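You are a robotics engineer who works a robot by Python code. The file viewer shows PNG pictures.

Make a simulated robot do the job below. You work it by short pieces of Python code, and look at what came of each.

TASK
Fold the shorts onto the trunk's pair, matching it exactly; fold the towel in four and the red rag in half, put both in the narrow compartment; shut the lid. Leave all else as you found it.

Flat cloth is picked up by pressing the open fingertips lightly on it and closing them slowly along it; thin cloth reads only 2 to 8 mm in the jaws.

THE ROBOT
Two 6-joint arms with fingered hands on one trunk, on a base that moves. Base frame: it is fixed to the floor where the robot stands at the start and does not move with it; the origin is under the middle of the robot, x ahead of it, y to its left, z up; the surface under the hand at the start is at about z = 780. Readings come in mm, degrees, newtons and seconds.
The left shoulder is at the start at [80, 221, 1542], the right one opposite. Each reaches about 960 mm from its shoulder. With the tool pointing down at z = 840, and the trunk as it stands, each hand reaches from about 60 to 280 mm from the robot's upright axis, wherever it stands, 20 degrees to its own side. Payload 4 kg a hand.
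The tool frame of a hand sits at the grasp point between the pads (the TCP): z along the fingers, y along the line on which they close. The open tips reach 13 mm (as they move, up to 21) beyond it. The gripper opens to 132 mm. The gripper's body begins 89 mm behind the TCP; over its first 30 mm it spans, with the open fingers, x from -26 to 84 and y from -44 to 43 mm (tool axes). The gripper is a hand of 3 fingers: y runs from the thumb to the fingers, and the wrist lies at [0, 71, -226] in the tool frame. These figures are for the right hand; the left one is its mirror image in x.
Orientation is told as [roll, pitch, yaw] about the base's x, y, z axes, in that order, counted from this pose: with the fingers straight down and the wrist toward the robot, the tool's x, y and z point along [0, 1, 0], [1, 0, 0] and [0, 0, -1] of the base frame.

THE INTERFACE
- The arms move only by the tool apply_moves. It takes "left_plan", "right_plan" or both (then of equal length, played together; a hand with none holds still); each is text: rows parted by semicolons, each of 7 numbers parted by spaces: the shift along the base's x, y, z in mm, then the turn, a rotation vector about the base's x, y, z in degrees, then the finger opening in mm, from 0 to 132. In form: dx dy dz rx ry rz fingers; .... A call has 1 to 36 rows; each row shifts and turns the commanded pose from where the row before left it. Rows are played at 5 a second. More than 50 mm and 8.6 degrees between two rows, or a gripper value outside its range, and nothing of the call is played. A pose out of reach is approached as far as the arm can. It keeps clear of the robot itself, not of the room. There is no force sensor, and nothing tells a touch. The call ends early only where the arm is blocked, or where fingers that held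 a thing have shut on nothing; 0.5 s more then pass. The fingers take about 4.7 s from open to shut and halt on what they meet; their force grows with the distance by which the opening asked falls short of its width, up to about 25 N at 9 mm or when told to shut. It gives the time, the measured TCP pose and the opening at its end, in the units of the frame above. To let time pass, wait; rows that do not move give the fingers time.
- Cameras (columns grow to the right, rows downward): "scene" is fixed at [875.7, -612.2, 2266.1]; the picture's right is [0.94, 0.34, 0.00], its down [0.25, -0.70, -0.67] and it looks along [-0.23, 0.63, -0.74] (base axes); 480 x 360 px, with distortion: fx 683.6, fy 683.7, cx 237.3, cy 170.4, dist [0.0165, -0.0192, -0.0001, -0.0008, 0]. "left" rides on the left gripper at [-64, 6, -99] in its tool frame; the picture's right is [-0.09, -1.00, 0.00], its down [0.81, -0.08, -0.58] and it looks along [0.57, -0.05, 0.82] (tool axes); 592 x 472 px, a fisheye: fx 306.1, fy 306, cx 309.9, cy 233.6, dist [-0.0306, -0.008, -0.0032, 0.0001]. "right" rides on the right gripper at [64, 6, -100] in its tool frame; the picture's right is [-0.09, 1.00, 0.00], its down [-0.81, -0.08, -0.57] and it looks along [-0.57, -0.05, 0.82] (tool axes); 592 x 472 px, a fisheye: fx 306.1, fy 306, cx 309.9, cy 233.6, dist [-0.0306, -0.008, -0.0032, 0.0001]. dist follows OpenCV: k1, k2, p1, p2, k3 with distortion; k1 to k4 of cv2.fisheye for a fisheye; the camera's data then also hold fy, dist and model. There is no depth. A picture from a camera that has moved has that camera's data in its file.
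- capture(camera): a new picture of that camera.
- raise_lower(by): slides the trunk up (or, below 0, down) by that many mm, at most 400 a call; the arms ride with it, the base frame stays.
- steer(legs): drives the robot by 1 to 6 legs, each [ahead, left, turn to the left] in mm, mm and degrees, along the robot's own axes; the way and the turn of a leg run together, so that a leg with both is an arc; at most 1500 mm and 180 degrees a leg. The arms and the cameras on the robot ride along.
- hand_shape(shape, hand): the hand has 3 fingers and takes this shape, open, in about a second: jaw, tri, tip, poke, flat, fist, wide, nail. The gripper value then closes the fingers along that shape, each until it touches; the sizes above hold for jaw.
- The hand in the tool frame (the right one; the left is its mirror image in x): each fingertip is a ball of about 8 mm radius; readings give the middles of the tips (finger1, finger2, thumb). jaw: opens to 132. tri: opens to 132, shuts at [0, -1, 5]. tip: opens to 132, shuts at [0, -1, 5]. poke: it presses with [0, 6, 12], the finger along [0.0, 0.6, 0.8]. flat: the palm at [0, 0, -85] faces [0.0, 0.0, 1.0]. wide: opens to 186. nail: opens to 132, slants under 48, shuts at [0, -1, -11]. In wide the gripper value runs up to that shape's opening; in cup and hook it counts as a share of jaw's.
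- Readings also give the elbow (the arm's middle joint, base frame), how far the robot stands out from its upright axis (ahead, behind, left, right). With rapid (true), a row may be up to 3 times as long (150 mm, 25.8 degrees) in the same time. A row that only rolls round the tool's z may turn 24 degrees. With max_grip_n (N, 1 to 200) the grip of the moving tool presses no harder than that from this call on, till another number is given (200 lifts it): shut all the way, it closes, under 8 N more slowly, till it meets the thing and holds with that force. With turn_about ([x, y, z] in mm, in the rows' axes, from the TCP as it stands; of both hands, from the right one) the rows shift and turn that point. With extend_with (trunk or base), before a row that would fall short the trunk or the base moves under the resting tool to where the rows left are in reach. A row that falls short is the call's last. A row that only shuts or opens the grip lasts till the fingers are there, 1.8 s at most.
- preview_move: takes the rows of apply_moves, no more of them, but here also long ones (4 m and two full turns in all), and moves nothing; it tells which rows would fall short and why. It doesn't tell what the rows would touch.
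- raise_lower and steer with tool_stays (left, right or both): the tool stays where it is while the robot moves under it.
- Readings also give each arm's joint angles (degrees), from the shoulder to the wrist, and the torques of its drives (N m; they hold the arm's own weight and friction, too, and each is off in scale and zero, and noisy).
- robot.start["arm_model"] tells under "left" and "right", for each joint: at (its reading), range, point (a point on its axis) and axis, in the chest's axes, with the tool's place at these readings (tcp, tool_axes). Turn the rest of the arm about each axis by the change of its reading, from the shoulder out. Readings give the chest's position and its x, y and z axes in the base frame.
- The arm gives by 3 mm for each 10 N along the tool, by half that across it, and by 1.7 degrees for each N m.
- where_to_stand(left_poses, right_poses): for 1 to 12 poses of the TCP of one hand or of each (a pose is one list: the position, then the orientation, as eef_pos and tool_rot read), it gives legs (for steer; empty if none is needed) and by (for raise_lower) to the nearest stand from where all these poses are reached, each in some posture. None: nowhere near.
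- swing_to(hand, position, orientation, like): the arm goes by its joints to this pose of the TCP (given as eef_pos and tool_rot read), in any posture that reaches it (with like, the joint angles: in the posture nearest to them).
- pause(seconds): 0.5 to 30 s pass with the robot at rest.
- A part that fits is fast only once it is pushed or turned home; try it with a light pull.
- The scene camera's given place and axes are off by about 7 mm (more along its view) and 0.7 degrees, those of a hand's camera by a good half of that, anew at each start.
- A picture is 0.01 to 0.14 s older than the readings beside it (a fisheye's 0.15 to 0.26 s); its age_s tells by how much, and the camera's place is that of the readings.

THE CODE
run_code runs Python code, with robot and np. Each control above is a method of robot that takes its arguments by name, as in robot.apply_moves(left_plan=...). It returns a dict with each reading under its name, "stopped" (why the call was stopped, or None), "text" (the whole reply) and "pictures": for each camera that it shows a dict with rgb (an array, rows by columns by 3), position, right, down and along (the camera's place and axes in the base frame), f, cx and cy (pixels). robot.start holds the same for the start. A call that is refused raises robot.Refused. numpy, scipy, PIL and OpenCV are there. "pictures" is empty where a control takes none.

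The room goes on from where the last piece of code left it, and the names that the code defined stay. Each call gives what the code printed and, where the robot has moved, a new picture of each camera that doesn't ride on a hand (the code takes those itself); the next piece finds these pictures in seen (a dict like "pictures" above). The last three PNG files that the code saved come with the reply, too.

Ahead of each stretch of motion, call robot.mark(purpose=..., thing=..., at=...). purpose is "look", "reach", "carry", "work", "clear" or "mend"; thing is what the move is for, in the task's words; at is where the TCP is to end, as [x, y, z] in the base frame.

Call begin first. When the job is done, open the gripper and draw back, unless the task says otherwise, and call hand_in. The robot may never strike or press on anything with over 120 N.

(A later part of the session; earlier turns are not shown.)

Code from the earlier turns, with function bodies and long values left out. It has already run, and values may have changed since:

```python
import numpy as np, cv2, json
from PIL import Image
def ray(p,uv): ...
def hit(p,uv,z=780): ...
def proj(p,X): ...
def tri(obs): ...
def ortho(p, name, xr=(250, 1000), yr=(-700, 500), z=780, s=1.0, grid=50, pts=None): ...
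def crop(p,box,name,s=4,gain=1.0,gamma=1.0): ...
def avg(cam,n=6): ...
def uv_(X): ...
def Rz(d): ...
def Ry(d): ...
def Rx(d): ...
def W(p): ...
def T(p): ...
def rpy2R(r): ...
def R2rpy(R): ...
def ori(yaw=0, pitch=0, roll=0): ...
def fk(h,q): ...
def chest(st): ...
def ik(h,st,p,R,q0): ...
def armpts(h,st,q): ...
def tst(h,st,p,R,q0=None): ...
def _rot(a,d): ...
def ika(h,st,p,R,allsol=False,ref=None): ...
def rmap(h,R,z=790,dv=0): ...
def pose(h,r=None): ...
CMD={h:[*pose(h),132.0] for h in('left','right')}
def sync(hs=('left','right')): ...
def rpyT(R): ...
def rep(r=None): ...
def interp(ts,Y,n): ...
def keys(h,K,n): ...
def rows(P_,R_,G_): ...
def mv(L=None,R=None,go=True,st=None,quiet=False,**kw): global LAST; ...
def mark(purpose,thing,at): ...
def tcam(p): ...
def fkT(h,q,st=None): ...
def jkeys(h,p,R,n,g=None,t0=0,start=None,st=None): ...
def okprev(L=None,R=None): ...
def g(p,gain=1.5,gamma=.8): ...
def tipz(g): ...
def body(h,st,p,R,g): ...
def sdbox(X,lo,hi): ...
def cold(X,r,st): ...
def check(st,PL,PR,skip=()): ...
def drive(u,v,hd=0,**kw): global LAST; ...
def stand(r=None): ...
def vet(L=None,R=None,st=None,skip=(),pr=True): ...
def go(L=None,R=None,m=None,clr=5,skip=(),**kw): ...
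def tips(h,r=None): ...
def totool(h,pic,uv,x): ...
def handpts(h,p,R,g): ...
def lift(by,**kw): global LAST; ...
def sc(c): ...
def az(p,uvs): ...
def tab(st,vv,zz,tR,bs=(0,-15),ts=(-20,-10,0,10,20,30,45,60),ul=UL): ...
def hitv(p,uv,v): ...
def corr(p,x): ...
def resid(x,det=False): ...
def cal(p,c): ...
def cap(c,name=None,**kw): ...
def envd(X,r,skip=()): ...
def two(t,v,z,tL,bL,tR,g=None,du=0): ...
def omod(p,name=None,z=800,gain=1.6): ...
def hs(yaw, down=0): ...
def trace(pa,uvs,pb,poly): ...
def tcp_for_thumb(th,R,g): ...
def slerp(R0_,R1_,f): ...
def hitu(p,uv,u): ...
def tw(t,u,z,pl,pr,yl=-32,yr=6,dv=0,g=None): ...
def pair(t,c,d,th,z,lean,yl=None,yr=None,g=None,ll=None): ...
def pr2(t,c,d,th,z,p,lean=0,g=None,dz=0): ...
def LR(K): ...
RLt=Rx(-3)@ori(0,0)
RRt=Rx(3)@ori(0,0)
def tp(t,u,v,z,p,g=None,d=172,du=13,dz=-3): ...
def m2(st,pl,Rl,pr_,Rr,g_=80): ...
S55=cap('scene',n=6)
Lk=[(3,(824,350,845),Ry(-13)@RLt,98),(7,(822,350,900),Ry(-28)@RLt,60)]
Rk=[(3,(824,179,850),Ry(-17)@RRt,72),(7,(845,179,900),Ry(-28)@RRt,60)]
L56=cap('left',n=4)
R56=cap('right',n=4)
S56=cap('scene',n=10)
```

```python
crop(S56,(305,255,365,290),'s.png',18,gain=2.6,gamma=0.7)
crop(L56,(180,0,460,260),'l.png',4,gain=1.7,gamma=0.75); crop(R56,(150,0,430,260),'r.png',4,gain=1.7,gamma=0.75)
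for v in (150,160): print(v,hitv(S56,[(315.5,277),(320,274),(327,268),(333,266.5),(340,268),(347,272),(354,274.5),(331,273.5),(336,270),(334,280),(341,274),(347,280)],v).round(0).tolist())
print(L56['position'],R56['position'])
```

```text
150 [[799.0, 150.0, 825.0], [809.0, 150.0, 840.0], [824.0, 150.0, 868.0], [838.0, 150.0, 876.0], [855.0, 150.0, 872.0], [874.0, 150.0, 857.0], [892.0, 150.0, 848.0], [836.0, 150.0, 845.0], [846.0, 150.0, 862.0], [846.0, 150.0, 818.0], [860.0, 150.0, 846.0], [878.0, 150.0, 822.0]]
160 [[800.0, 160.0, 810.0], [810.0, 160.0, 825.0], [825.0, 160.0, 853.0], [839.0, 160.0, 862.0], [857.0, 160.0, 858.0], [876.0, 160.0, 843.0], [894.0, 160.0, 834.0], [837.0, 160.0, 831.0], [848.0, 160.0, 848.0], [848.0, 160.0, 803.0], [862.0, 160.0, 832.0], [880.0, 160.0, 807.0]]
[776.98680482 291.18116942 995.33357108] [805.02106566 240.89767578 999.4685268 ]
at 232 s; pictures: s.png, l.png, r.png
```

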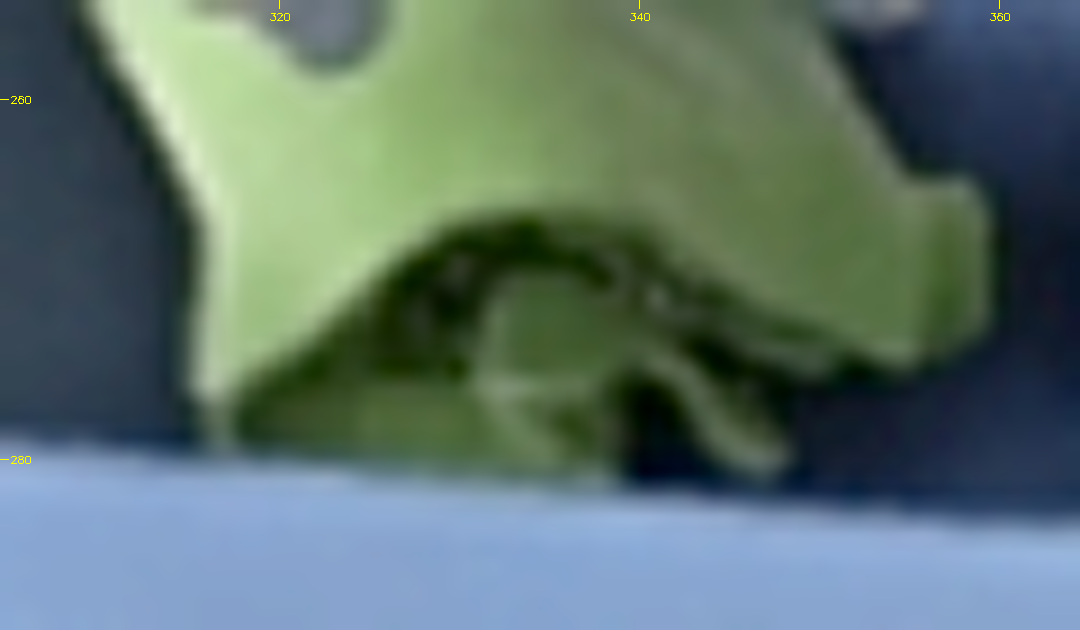

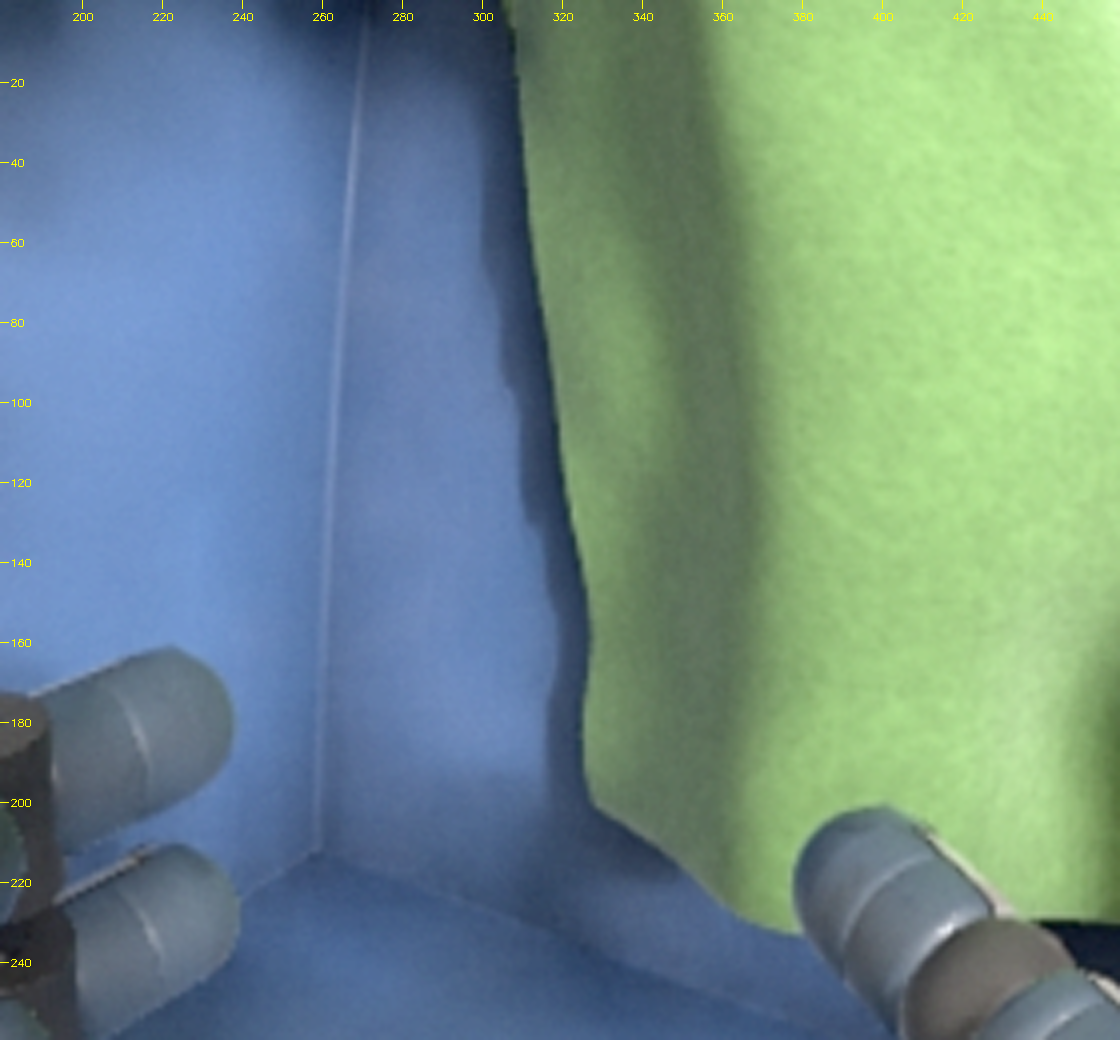

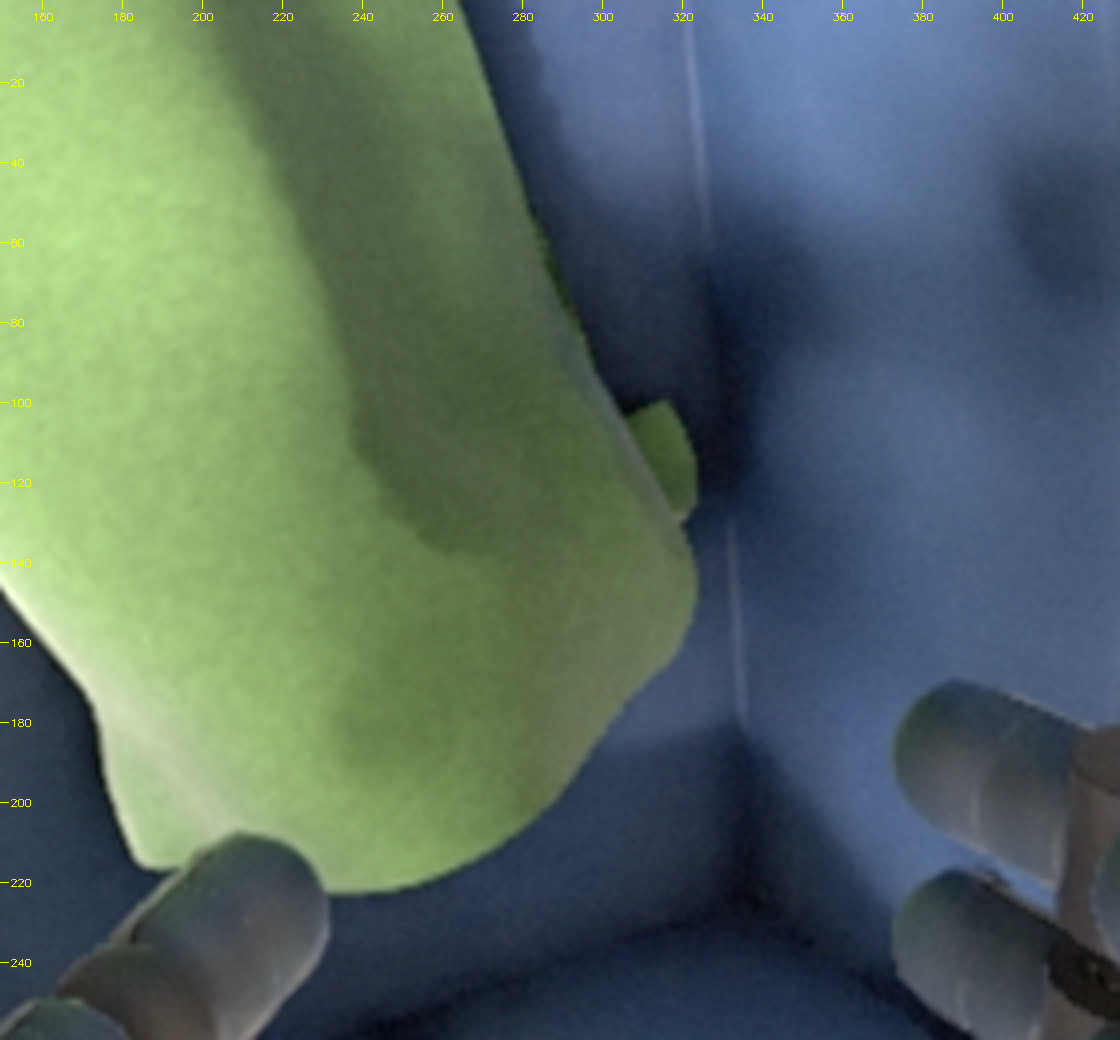

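```python
Lk=[(4,(820,285,880),ori(8,-22),48),(7,(818,266,845),ori(12,-10),47),(10,(818,265,820),ori(12,-2),47),(13,(818,265,803),ori(12,1),47)]
Rk=[(3,(825,130,935),ori(0,-37),60),(8,(745,40,955),ori(0,-40),60),(13,(745,40,955),ori(0,-40),60)]
go(Lk,Rk,('mend','towel',(818,265,803)))
L57=cap('left','l.png'); print(tips('left').round(1))
S57=cap('scene',n=10); crop(S57,(280,190,380,290),'s.png',9,gain=1.8)
```

```text
{'mL': (3, 5), 'mR': (9, 5), 'arms': (7, 2), 'col': (95, 8), 'env': (8, 'Lwallb', 13), 'step': [31.8, 4.8]}
t 235.8 stopped None stand (276.8, 138.6, -0.1, 1490.0)
  left [820.3 263.8 811.5] [ 0.   0.  12.1] dev [ 2.3 -1.2  8.5] grip 44.9 tipz [798.8 799.1 800.1] q [  -8.   32.   37.   14. -107.   20.] tq [-2.7 10.7 -2.  -0.3  1.5 -0. ]
  right [744.5  39.7 954.5] [  0.1 -40.   -0.1] dev [-0.5 -0.3 -0.5] grip 60.1 tipz [966.7 966.2 918.5] q [ -22.   -8.  114.    0. -106.   22.] tq [ 0.4  9.9  7.4 -0.1  0.5  0.3]
[[851.3 258.4 806.8]
 [846.9 281.9 807.1]
 [787.9 256.7 808.1]]
at 236 s; pictures: scene, l.png, s.png
```

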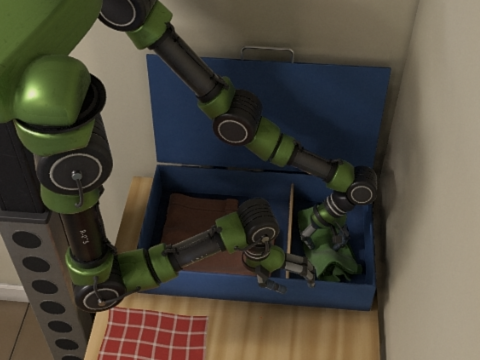

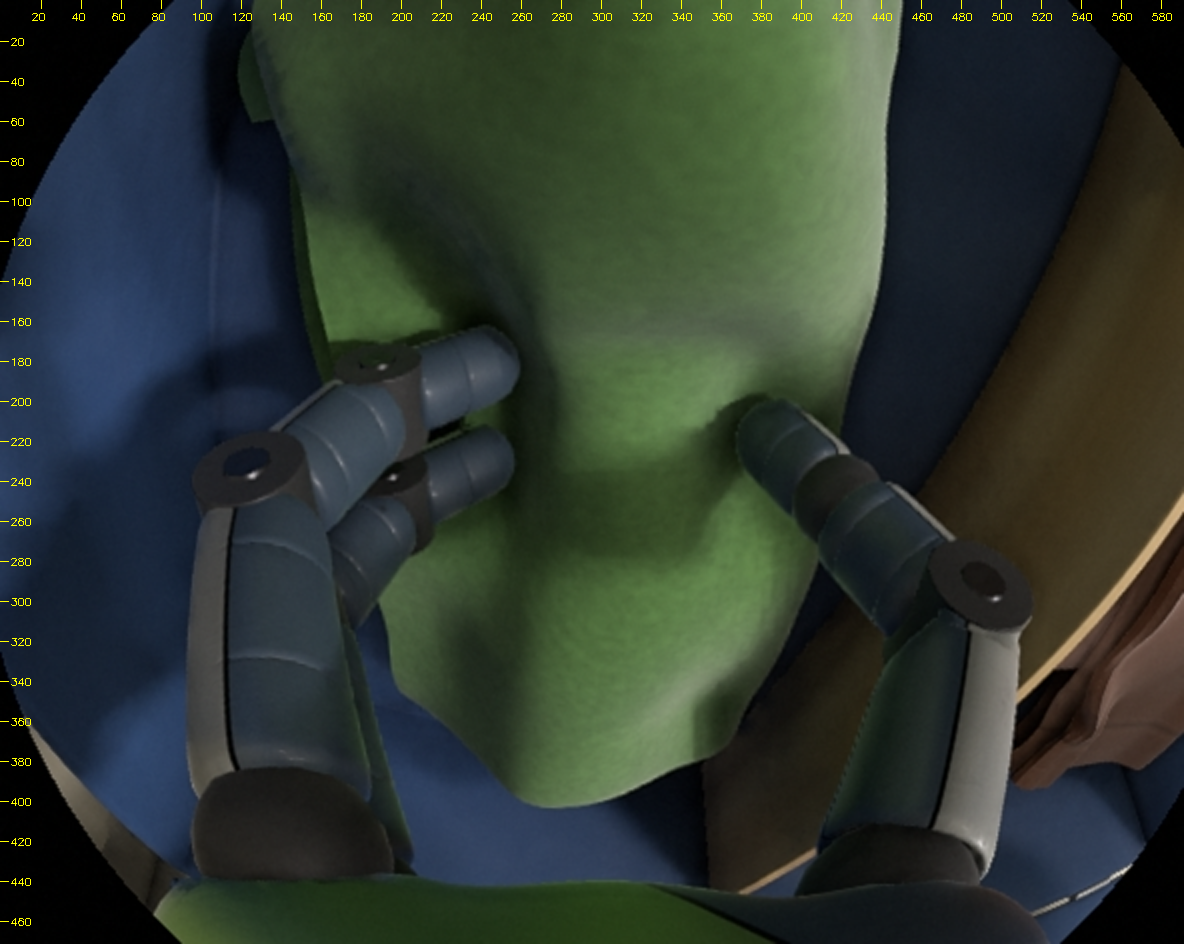

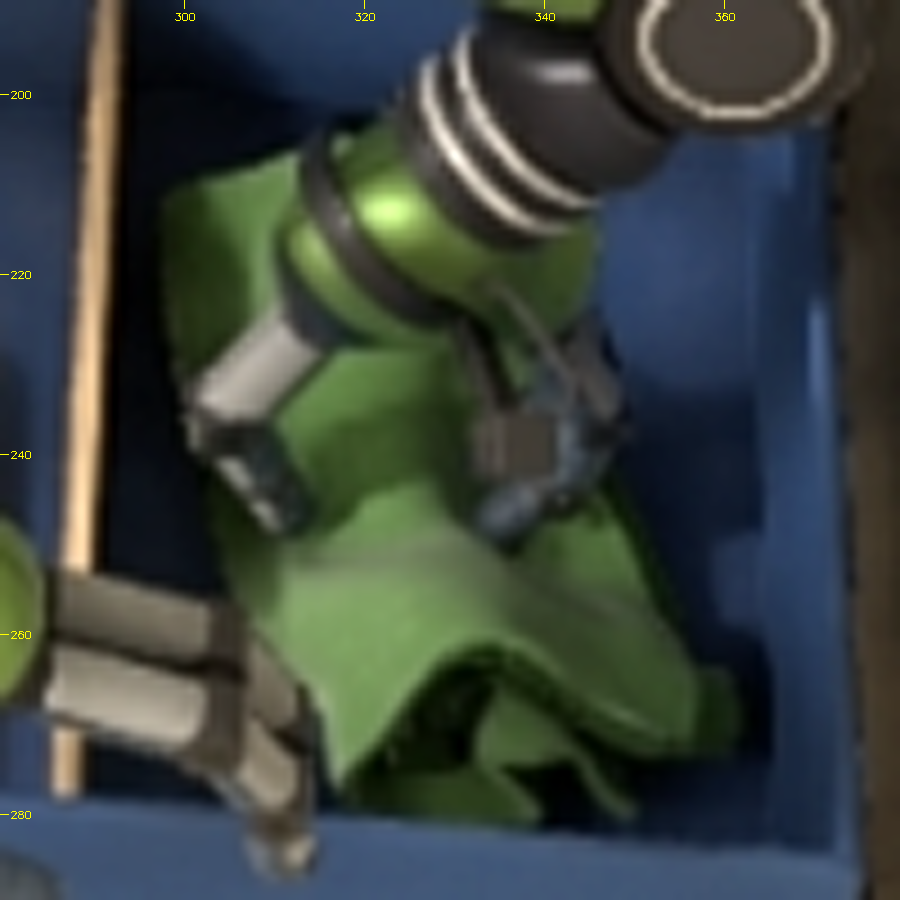

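```python
Lk=[(1,(818,265,806),ori(12,1),51),(11,(818,265,806),ori(3,1),95),(13,(818,265,806),ori(3,1),95)]
go(Lk,None,None)
L58=cap('left','l.png'); print(tips('left').round(1))
S58=cap('scene',n=10); crop(S58,(280,190,380,290),'s.png',9,gain=1.8)
```

```text
{'mL': (9, 2), 'mR': (9, 0), 'arms': (141, 10), 'col': (95, 0), 'env': (6, 'Lwallb', 8), 'step': [3.0, 1.3]}
t 239.1 stopped None stand (276.8, 138.6, -0.1, 1489.9)
  left [819.7 263.5 810.3] [ 0.1 -0.4  3.2] dev [ 1.7 -1.5  4.3] grip 97.0 tipz [797.1 797.7 798.5] q [ -10.   32.   37.    9. -108.   13.] tq [-2.6 14.3  0.6  0.1  0.6 -0.2]
  right [745.2  39.8 954.6] [  0.1 -40.   -0.1] dev [ 0.2 -0.2 -0.4] grip 60.1 tipz [966.8 966.3 918.6] q [ -22.   -8.  115.    0. -106.   22.] tq [ 0.4  8.7  7.6 -0.1  0.6  0.3]
[[877.3 255.  805.1]
 [877.4 278.6 805.7]
 [762.8 260.3 806.5]]
at 239 s; pictures: scene, l.png, s.png
```

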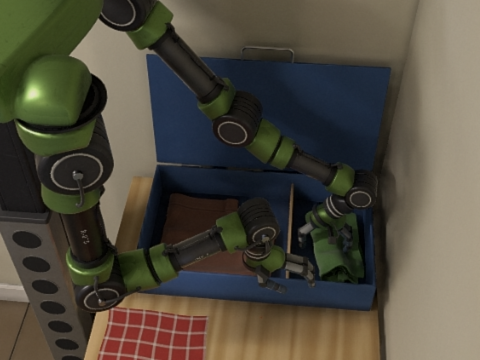

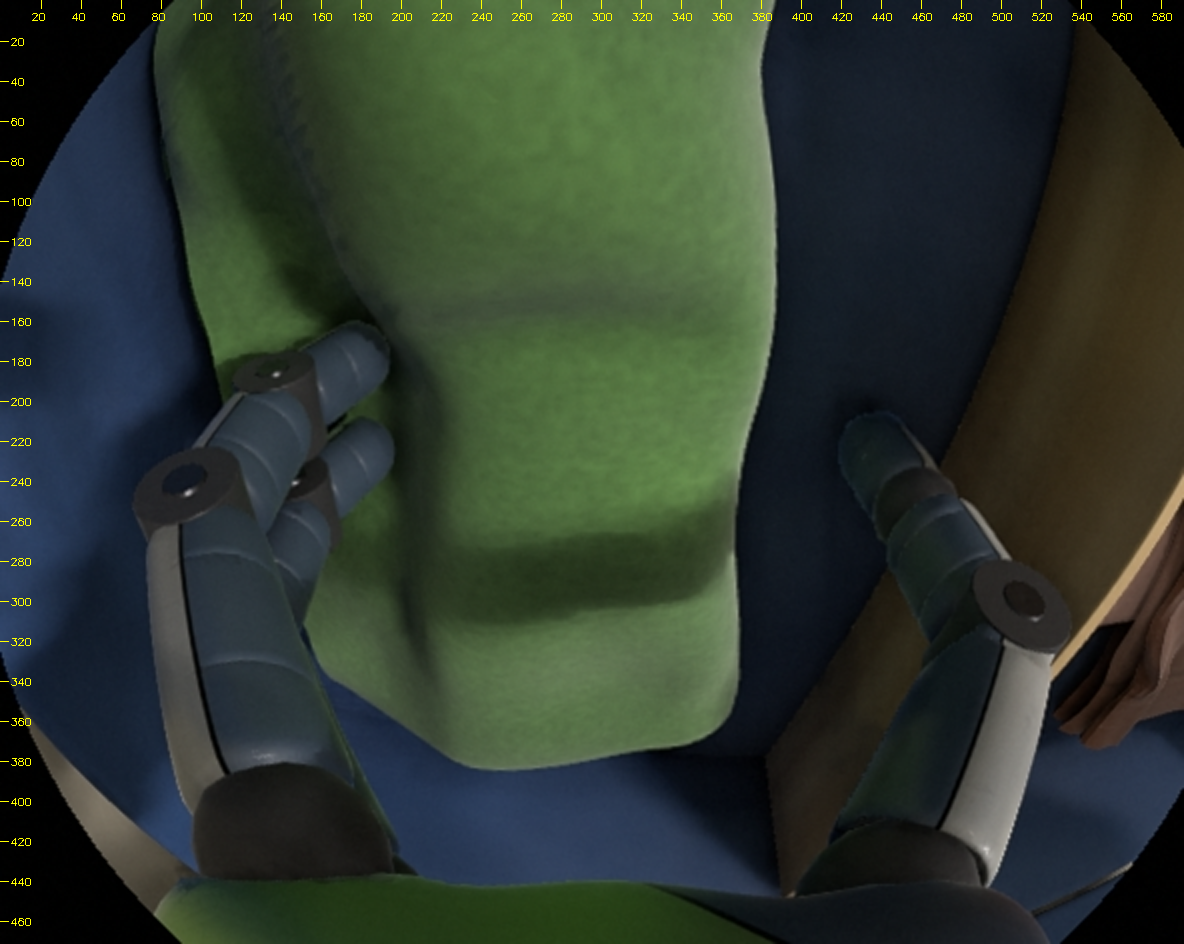

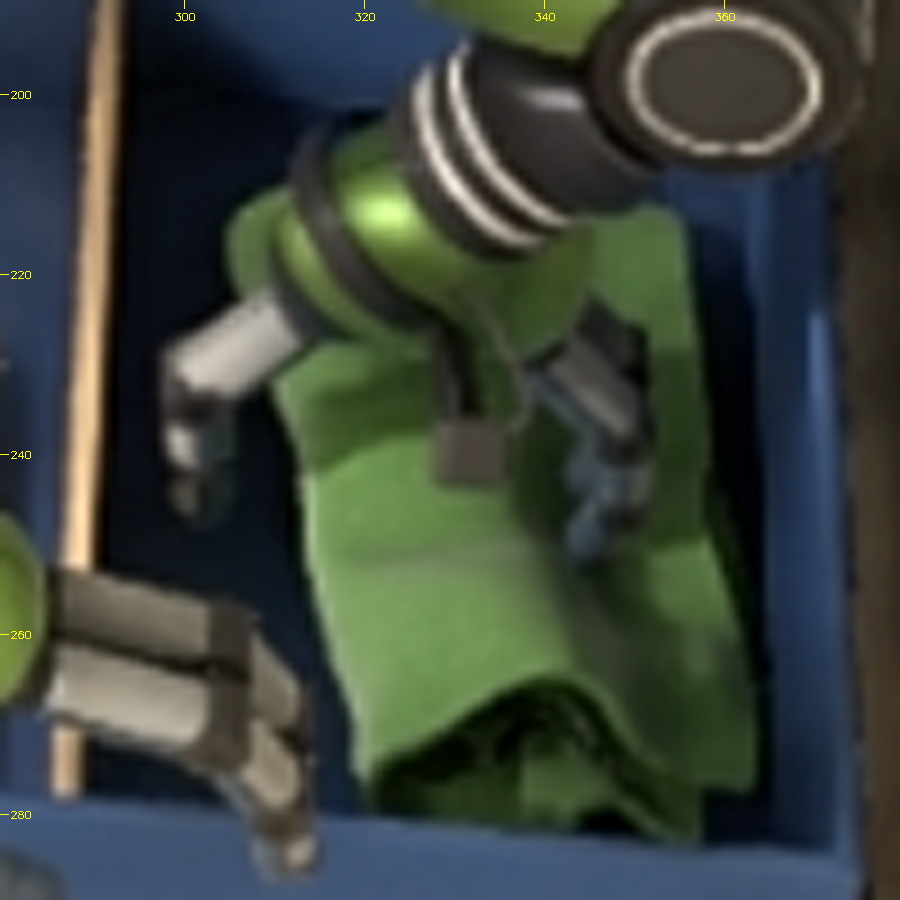

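```python
st=stand()
for z,p in ((812,0),(850,0),(875,0),(875,-8),(875,-15)):
    print(z,p,check(st,(np.array([856,268,z]),Ry(p)@ori(-85),90),(CMD['right'][0],CMD['right'][1],60),('table',)))
Lk=[(3,(820,265,848),Ry(-11)@ori(-3),95),(8,(838,266,880),Ry(-20)@ori(-42),90),(14,(854,268,882),Ry(-12)@ori(-84),90)]
vet(Lk,None)
```

```text
812 0 {'mL': 26, 'mR': 9, 'arms': 102, 'col': 95, 'env': ('Lwallb', 37)}
850 0 {'mL': 18, 'mR': 9, 'arms': 109, 'col': 95, 'env': ('Lwallb', 37)}
875 0 {'mL': 14, 'mR': 9, 'arms': 115, 'col': 95, 'env': ('Lwallb', 37)}
875 -8 {'mL': 17, 'mR': 9, 'arms': 96, 'col': 95, 'env': ('Ltfar', 46)}
875 -15 {'mL': 21, 'mR': 9, 'arms': 82, 'col': 95, 'env': ('Ltfar', 46)}
{'mL': (1, 3), 'mR': (9, 0), 'arms': (89, 14), 'col': (95, 0), 'env': (6, 'Lwallb', 0), 'step': [18.2, 9.4]}
at 239 s; pictures: none, as the robot has not moved
```

```python
Lk=[(3,(820,265,848),Ry(-12)@ori(-4),95),(9,(838,266,878),Ry(-18)@ori(-44),90),(15,(854,268,880),Ry(-3)@ori(-84),90)]
go(Lk,None,('mend','towel',(856,268,812)))
L59=cap('left','l.png',n=4); ortho(L59,'l2.png',(720,940),(90,440),820,3,20)
S59=cap('scene',n=10); crop(S59,(280,190,380,290),'s.png',9,gain=1.8)
```

```text
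{'mL': (1, 4), 'mR': (9, 0), 'arms': (104, 9), 'col': (95, 0), 'env': (6, 'Lwallb', 0), 'step': [18.5, 9.4]}
Traceback (most recent call last):
  File "code117", line 2, in <module>
    go(Lk,None,('mend','towel',(856,268,812)))
    ~~^^^^^^^^^^^^^^^^^^^^^^^^^^^^^^^^^^^^^^^^
  File "code16", line 16, in go
    return mv(L,R,quiet=True,**kw)
  File "code8", line 56, in mv
    r=robot.apply_moves(**plans,**kw); LAST=r
Refused: row 11 steps farther than a row can; nothing moved
at 239 s; pictures: scene
```

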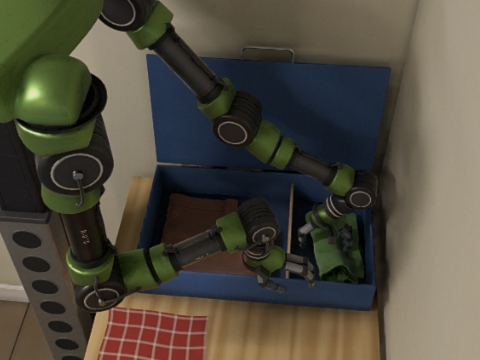

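```python
Lk=[(3,(820,265,848),Ry(-12)@ori(-4),95),(9,(838,266,878),Ry(-18)@ori(-44),90),(16,(854,268,880),Ry(-3)@ori(-84),90)]
go(Lk,None,('mend','towel',(856,268,812)))
L59=cap('left','l.png',n=4); ortho(L59,'l2.png',(720,940),(90,440),820,3,20)
S59=cap('scene',n=10); crop(S59,(280,190,380,290),'s.png',9,gain=1.8)
```

```text
{'mL': (1, 4), 'mR': (9, 0), 'arms': (104, 9), 'col': (95, 0), 'env': (6, 'Lwallb', 0), 'step': [18.5, 8.1]}
t 243.5 stopped None stand (276.8, 138.7, -0.1, 1489.8)
  left [853.2 268.  880. ] [  3.   -0.5 -83.9] dev [-0.8 -0.   0. ] grip 90.8 tipz [867.4 867.7 867.7] q [ -18.   22.   66.  -38. -102.  -68.] tq [-1.6 16.2  3.9 -0.5 -0.4 -0. ]
  right [745.9  39.8 954.1] [  0.  -39.9  -0.1] dev [ 0.9 -0.2 -0.9] grip 60.1 tipz [966.2 965.8 918.1] q [ -22.   -8.  115.    0. -106.   22.] tq [ 0.2  9.3  7.4 -0.1  0.6  0.3]
at 243 s; pictures: scene, l.png, l2.png, s.png
```

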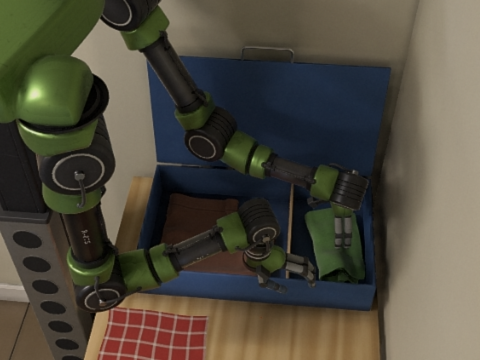

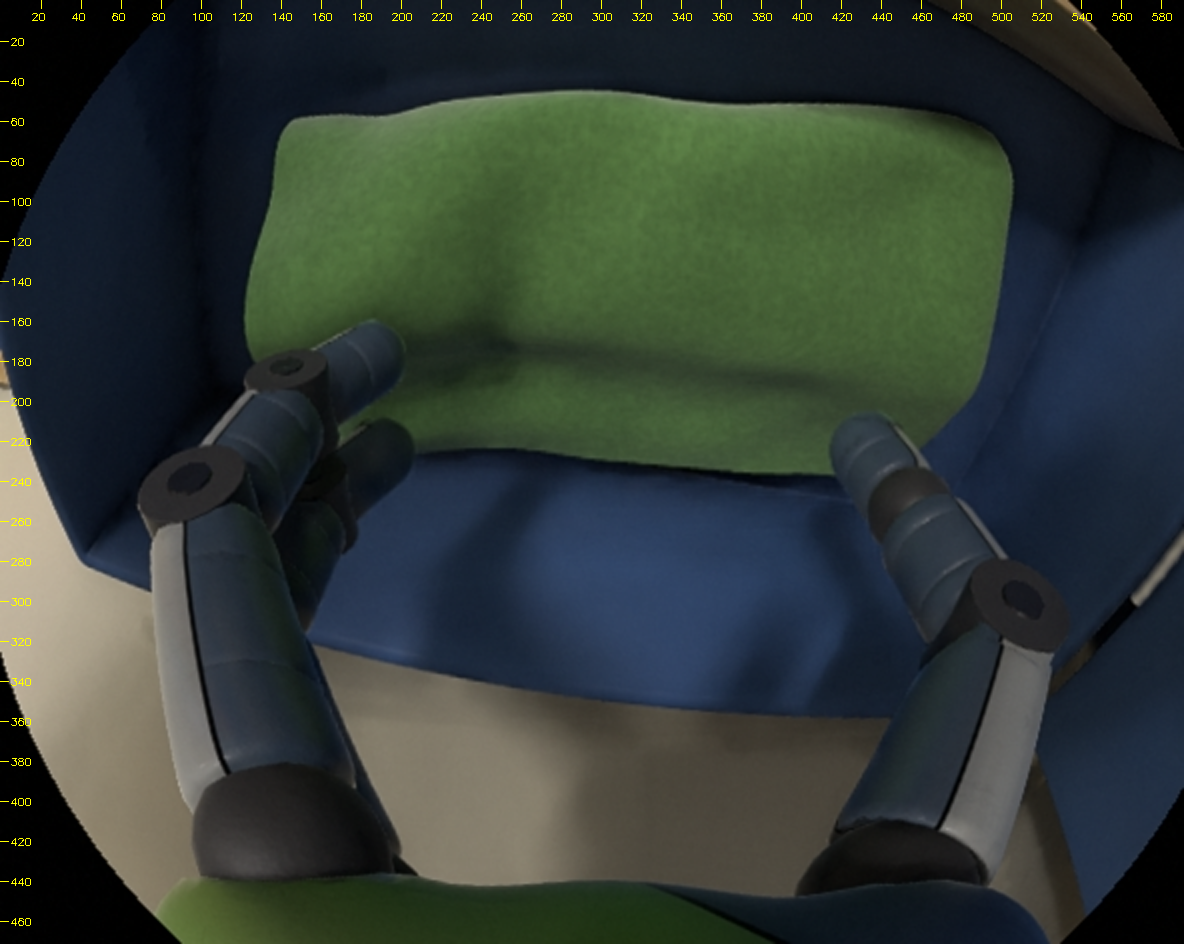

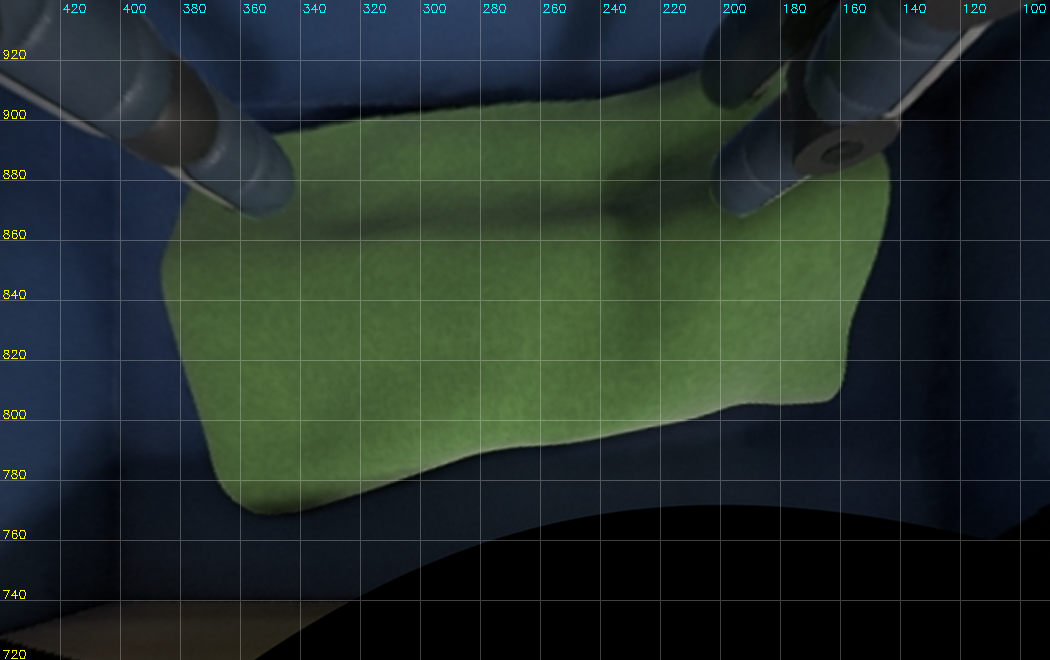

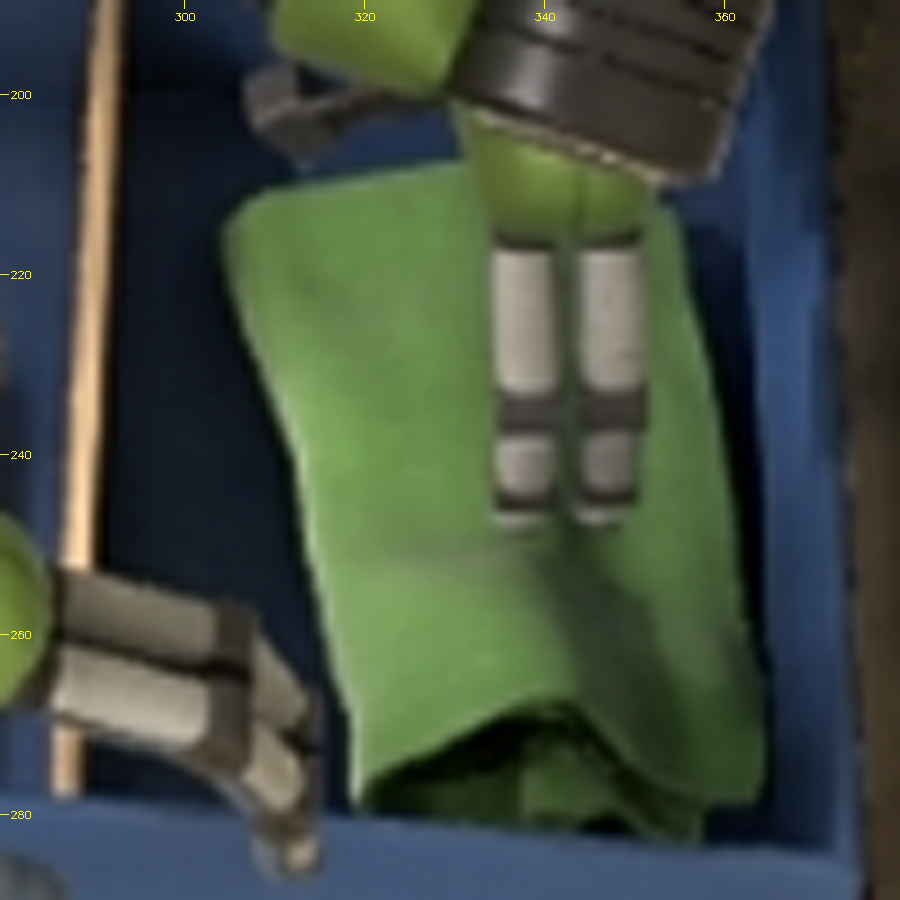

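```python
Lk=[(3,(848,262,848),ori(-85),90),(7,(840,262,818),ori(-88),90),(9,(835,262,808),ori(-90),90)]
go(Lk,None,('mend','towel',(835,262,808)))
L60=cap('left','l.png',n=4); print(tips('left').round(1))
S60=cap('scene',n=10); crop(S60,(280,190,380,290),'s.png',9,gain=1.8)
```

```text
{'mL': (14, 0), 'mR': (9, 0), 'arms': (80, 9), 'col': (95, 0), 'env': (14, 'Ltable', 9), 'step': [14.0, 1.5]}
t 245.6 stopped None stand (276.9, 138.7, -0.1, 1490.1)
  left [838.4 261.2 815.1] [  0.5  -0.6 -89.5] dev [ 3.4 -0.8  7.1] grip 90.1 tipz [803.1 802.4 802.6] q [-19.  23.  53. -37. -91. -66.] tq [-3.   6.2 -2.2  0.8 -0.7 -0.5]
  right [745.4  39.6 954.2] [  0.1 -40.   -0.1] dev [ 0.4 -0.4 -0.8] grip 60.1 tipz [966.4 965.9 918.2] q [ -22.   -8.  115.    0. -106.   22.] tq [ 0.7  9.9  7.  -0.1  0.6  0.3]
[[827.1 208.2 811.1]
 [851.  208.1 810.4]
 [838.9 315.6 810.6]]
at 246 s; pictures: scene, l.png, s.png
```

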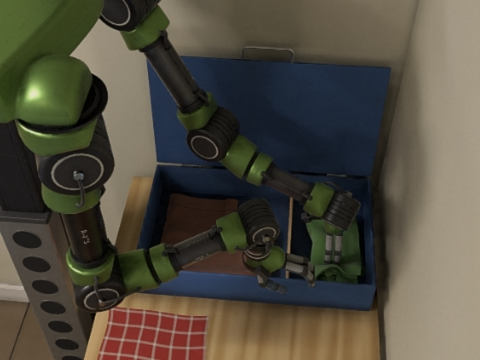

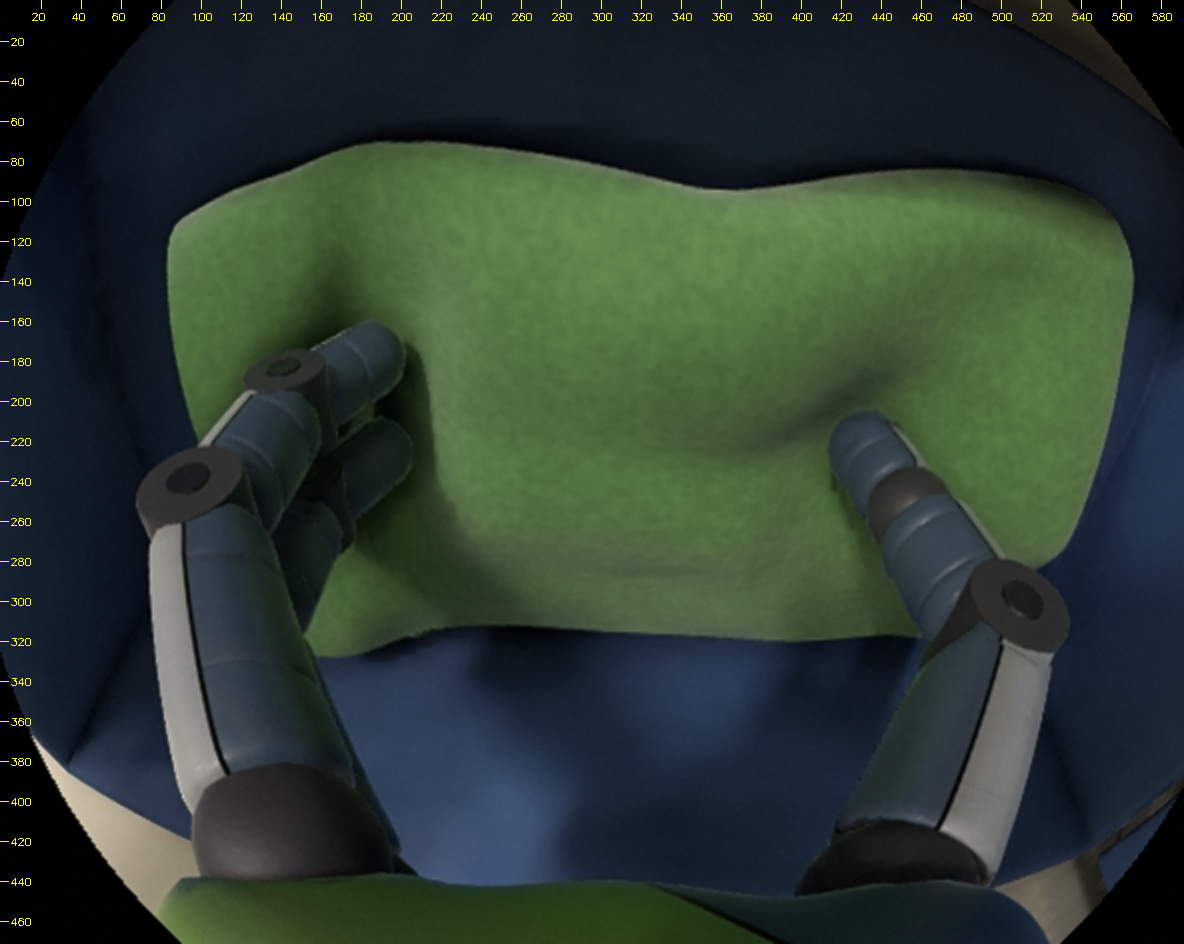

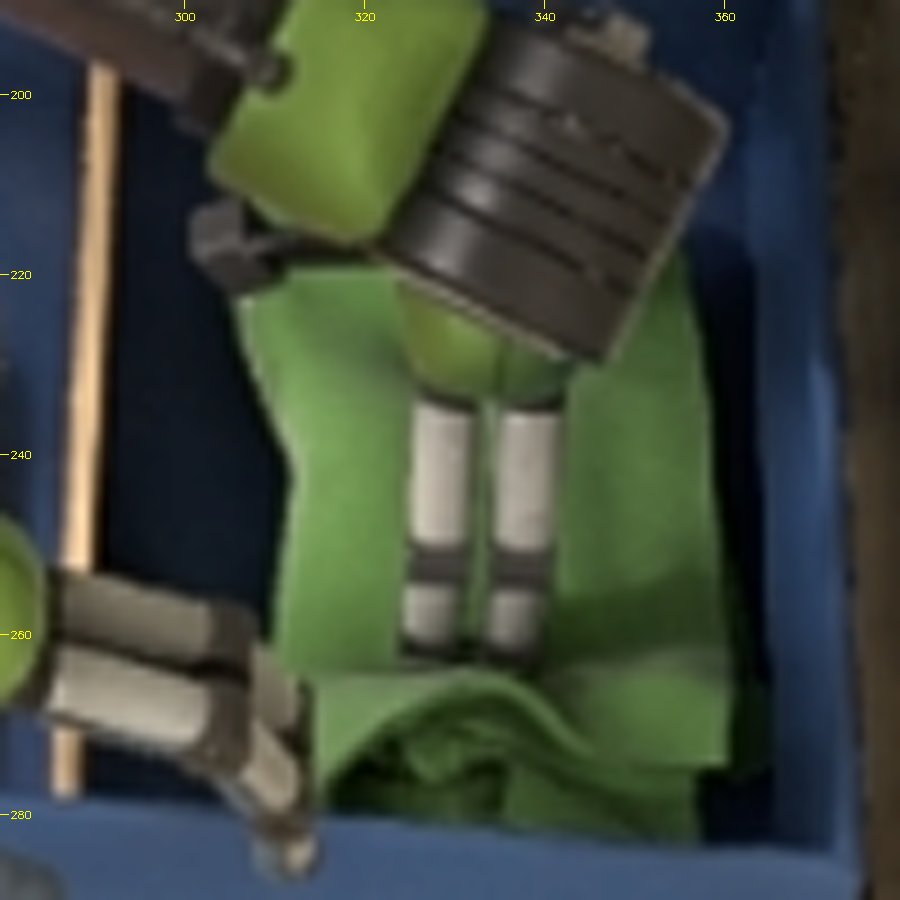

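```python
def sharp(p,box,name,s=16,it=25,sig=0.75,gain=2.4,gam=0.65):
    im=p['rgb'].astype(np.float32)[box[1]-4:box[3]+4,box[0]-4:box[2]+4]
    g_=(im[...,1]/255)**2.2+1e-4
    up=cv2.resize(g_,None,fx=4,fy=4,interpolation=cv2.INTER_CUBIC).clip(1e-4,None); e=up.copy()
    for _ in range(it): e*=cv2.GaussianBlur(up/(cv2.GaussianBlur(e,(0,0),sig*4)+1e-6),(0,0),sig*4)
    e=e[16:-16,16:-16]; e=cv2.resize(e,None,fx=s/4,fy=s/4,interpolation=cv2.INTER_CUBIC).clip(0,None)
    o=(np.clip((e**(1/2.2))*gain,0,1)**gam*255).astype(np.uint8); o=cv2.cvtColor(o,cv2.COLOR_GRAY2RGB)
    for x in range((box[0]+9)//10*10,box[2],10): cv2.putText(o,str(x),(int((x-box[0]+.5)*s)-12,14),0,0.45,(255,255,0),1)
    for y in range((box[1]+4)//5*5,box[3],5): cv2.putText(o,str(y),(2,int((y-box[1]+.5)*s)+4),0,0.45,(255,255,0),1)
    Image.fromarray(o).save(name)
S60=cap('scene',n=30)
sharp(S60,(308,258,368,288),'a.png',18,gain=2.0,gam=0.8); sharp(S59,(312,258,372,288),'b.png',18,gain=2.0,gam=0.8); sharp(S57,(308,256,368,286),'c.png',18,gain=2.0,gam=0.8)
```

```text
at 246 s; pictures: a.png, b.png, c.png
```

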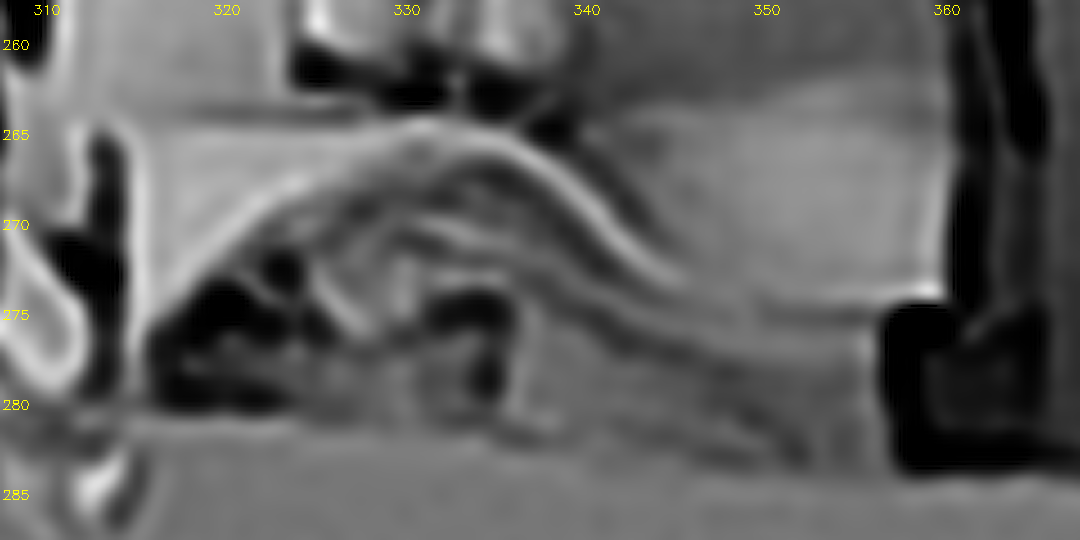

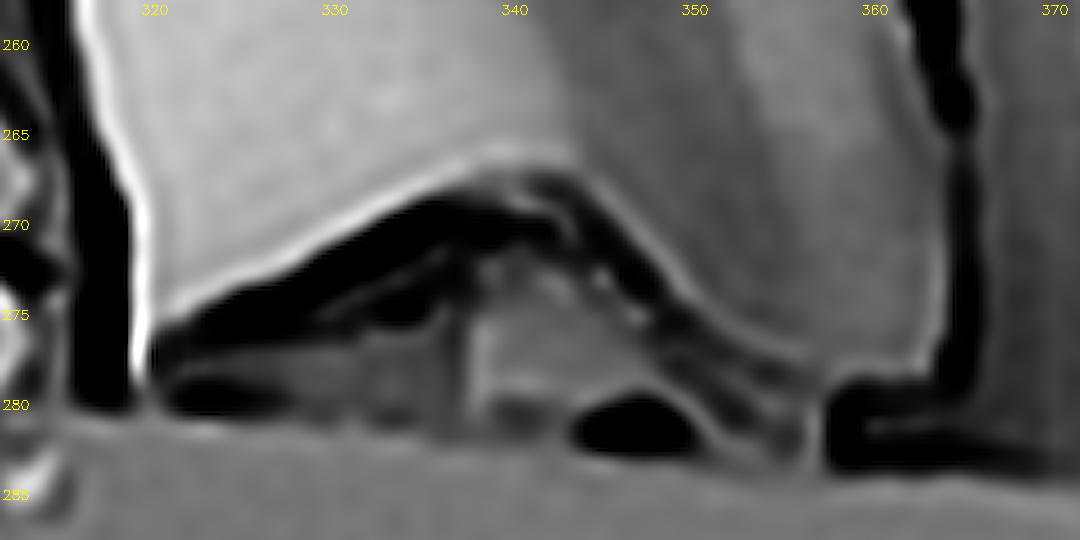

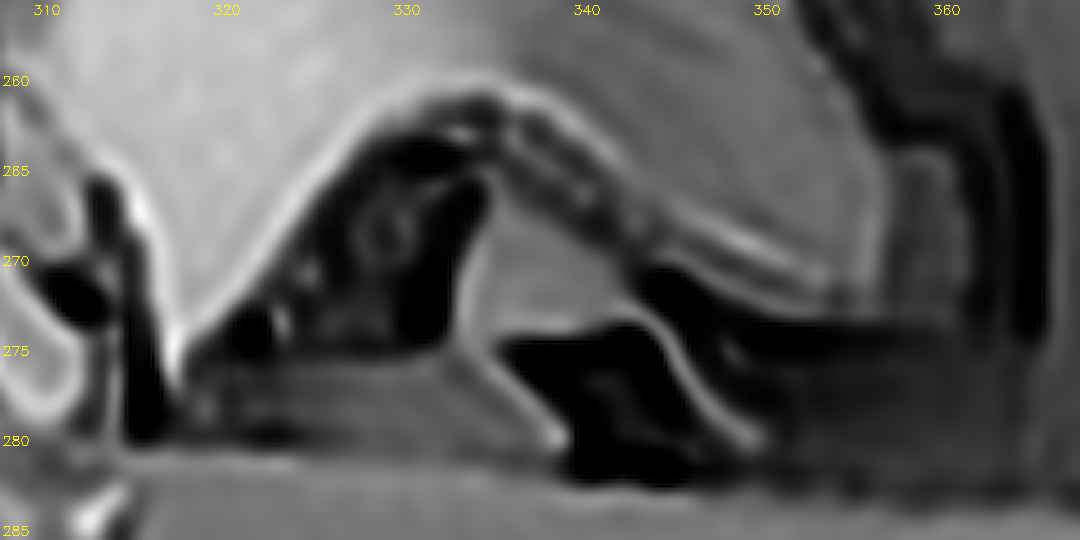

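```python
Lk=[(3,(836,262,850),ori(-88),88),(9,(826,300,885),Ry(-17)@ori(-46),62),(16,(818,347,878),Ry(-26)@RLt,42)]
Rk=[(6,(760,50,955),ori(0,-40),55),(11,(812,135,935),Ry(-36)@Rx(2)@ori(0),45),(16,(824,177,880),Ry(-26)@RRt,42)]
vet(Lk,Rk)
```

```text
{'mL': (3, 10), 'mR': (9, 0), 'arms': (9, 16), 'col': (95, 0), 'env': (14, 'Ltable', 0), 'step': [25.9, 9.7]}
at 246 s; pictures: none, as the robot has not moved
```

```python
Lk=[(3,(836,262,850),ori(-86),88),(10,(826,300,885),Ry(-18)@ori(-45),62),(18,(818,348,878),Ry(-26)@RLt,42)]
Rk=[(7,(760,50,955),ori(0,-40),55),(13,(812,135,935),Ry(-36)@Rx(2)@ori(0),45),(18,(824,176,880),Ry(-26)@RRt,42)]
go(Lk,Rk,('mend','towel',(820,262,878)))
L61=cap('left',n=4); R61=cap('right',n=4); S61=cap('scene',n=20); sharp(S61,(305,256,370,288),'s.png',16,gain=2.0,gam=0.8)
ortho(L61,'l.png',(720,940),(90,440),805,3,20); ortho(R61,'r.png',(720,940),(90,440),805,3,20)
```

```text
{'mL': (3, 12), 'mR': (9, 0), 'arms': (11, 18), 'col': (95, 0), 'env': (14, 'Ltable', 0), 'step': [21.6, 7.9]}
t 250.3 stopped None stand (276.8, 138.7, -0.1, 1489.8)
  left [816.8 349.3 877.9] [ -3.  -26.1   0.2] dev [-1.2  1.3 -0.1] grip 42.6 tipz [878.6 877.  853. ] q [   0.    6.   89.    2. -109.   -1.] tq [-1.2 12.   3.9 -0.1 -0.4  0. ]
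  right [824.7 175.9 879.8] [  2.9 -26.2  -0.1] dev [ 0.7 -0.1 -0.2] grip 41.9 tipz [880.6 879.8 854.8] q [ -30.   18.   73.    9. -102.   29.] tq [ 0.3 17.6  7.3  0.   0.3  0.3]
at 250 s; pictures: scene, s.png, l.png, r.png
```

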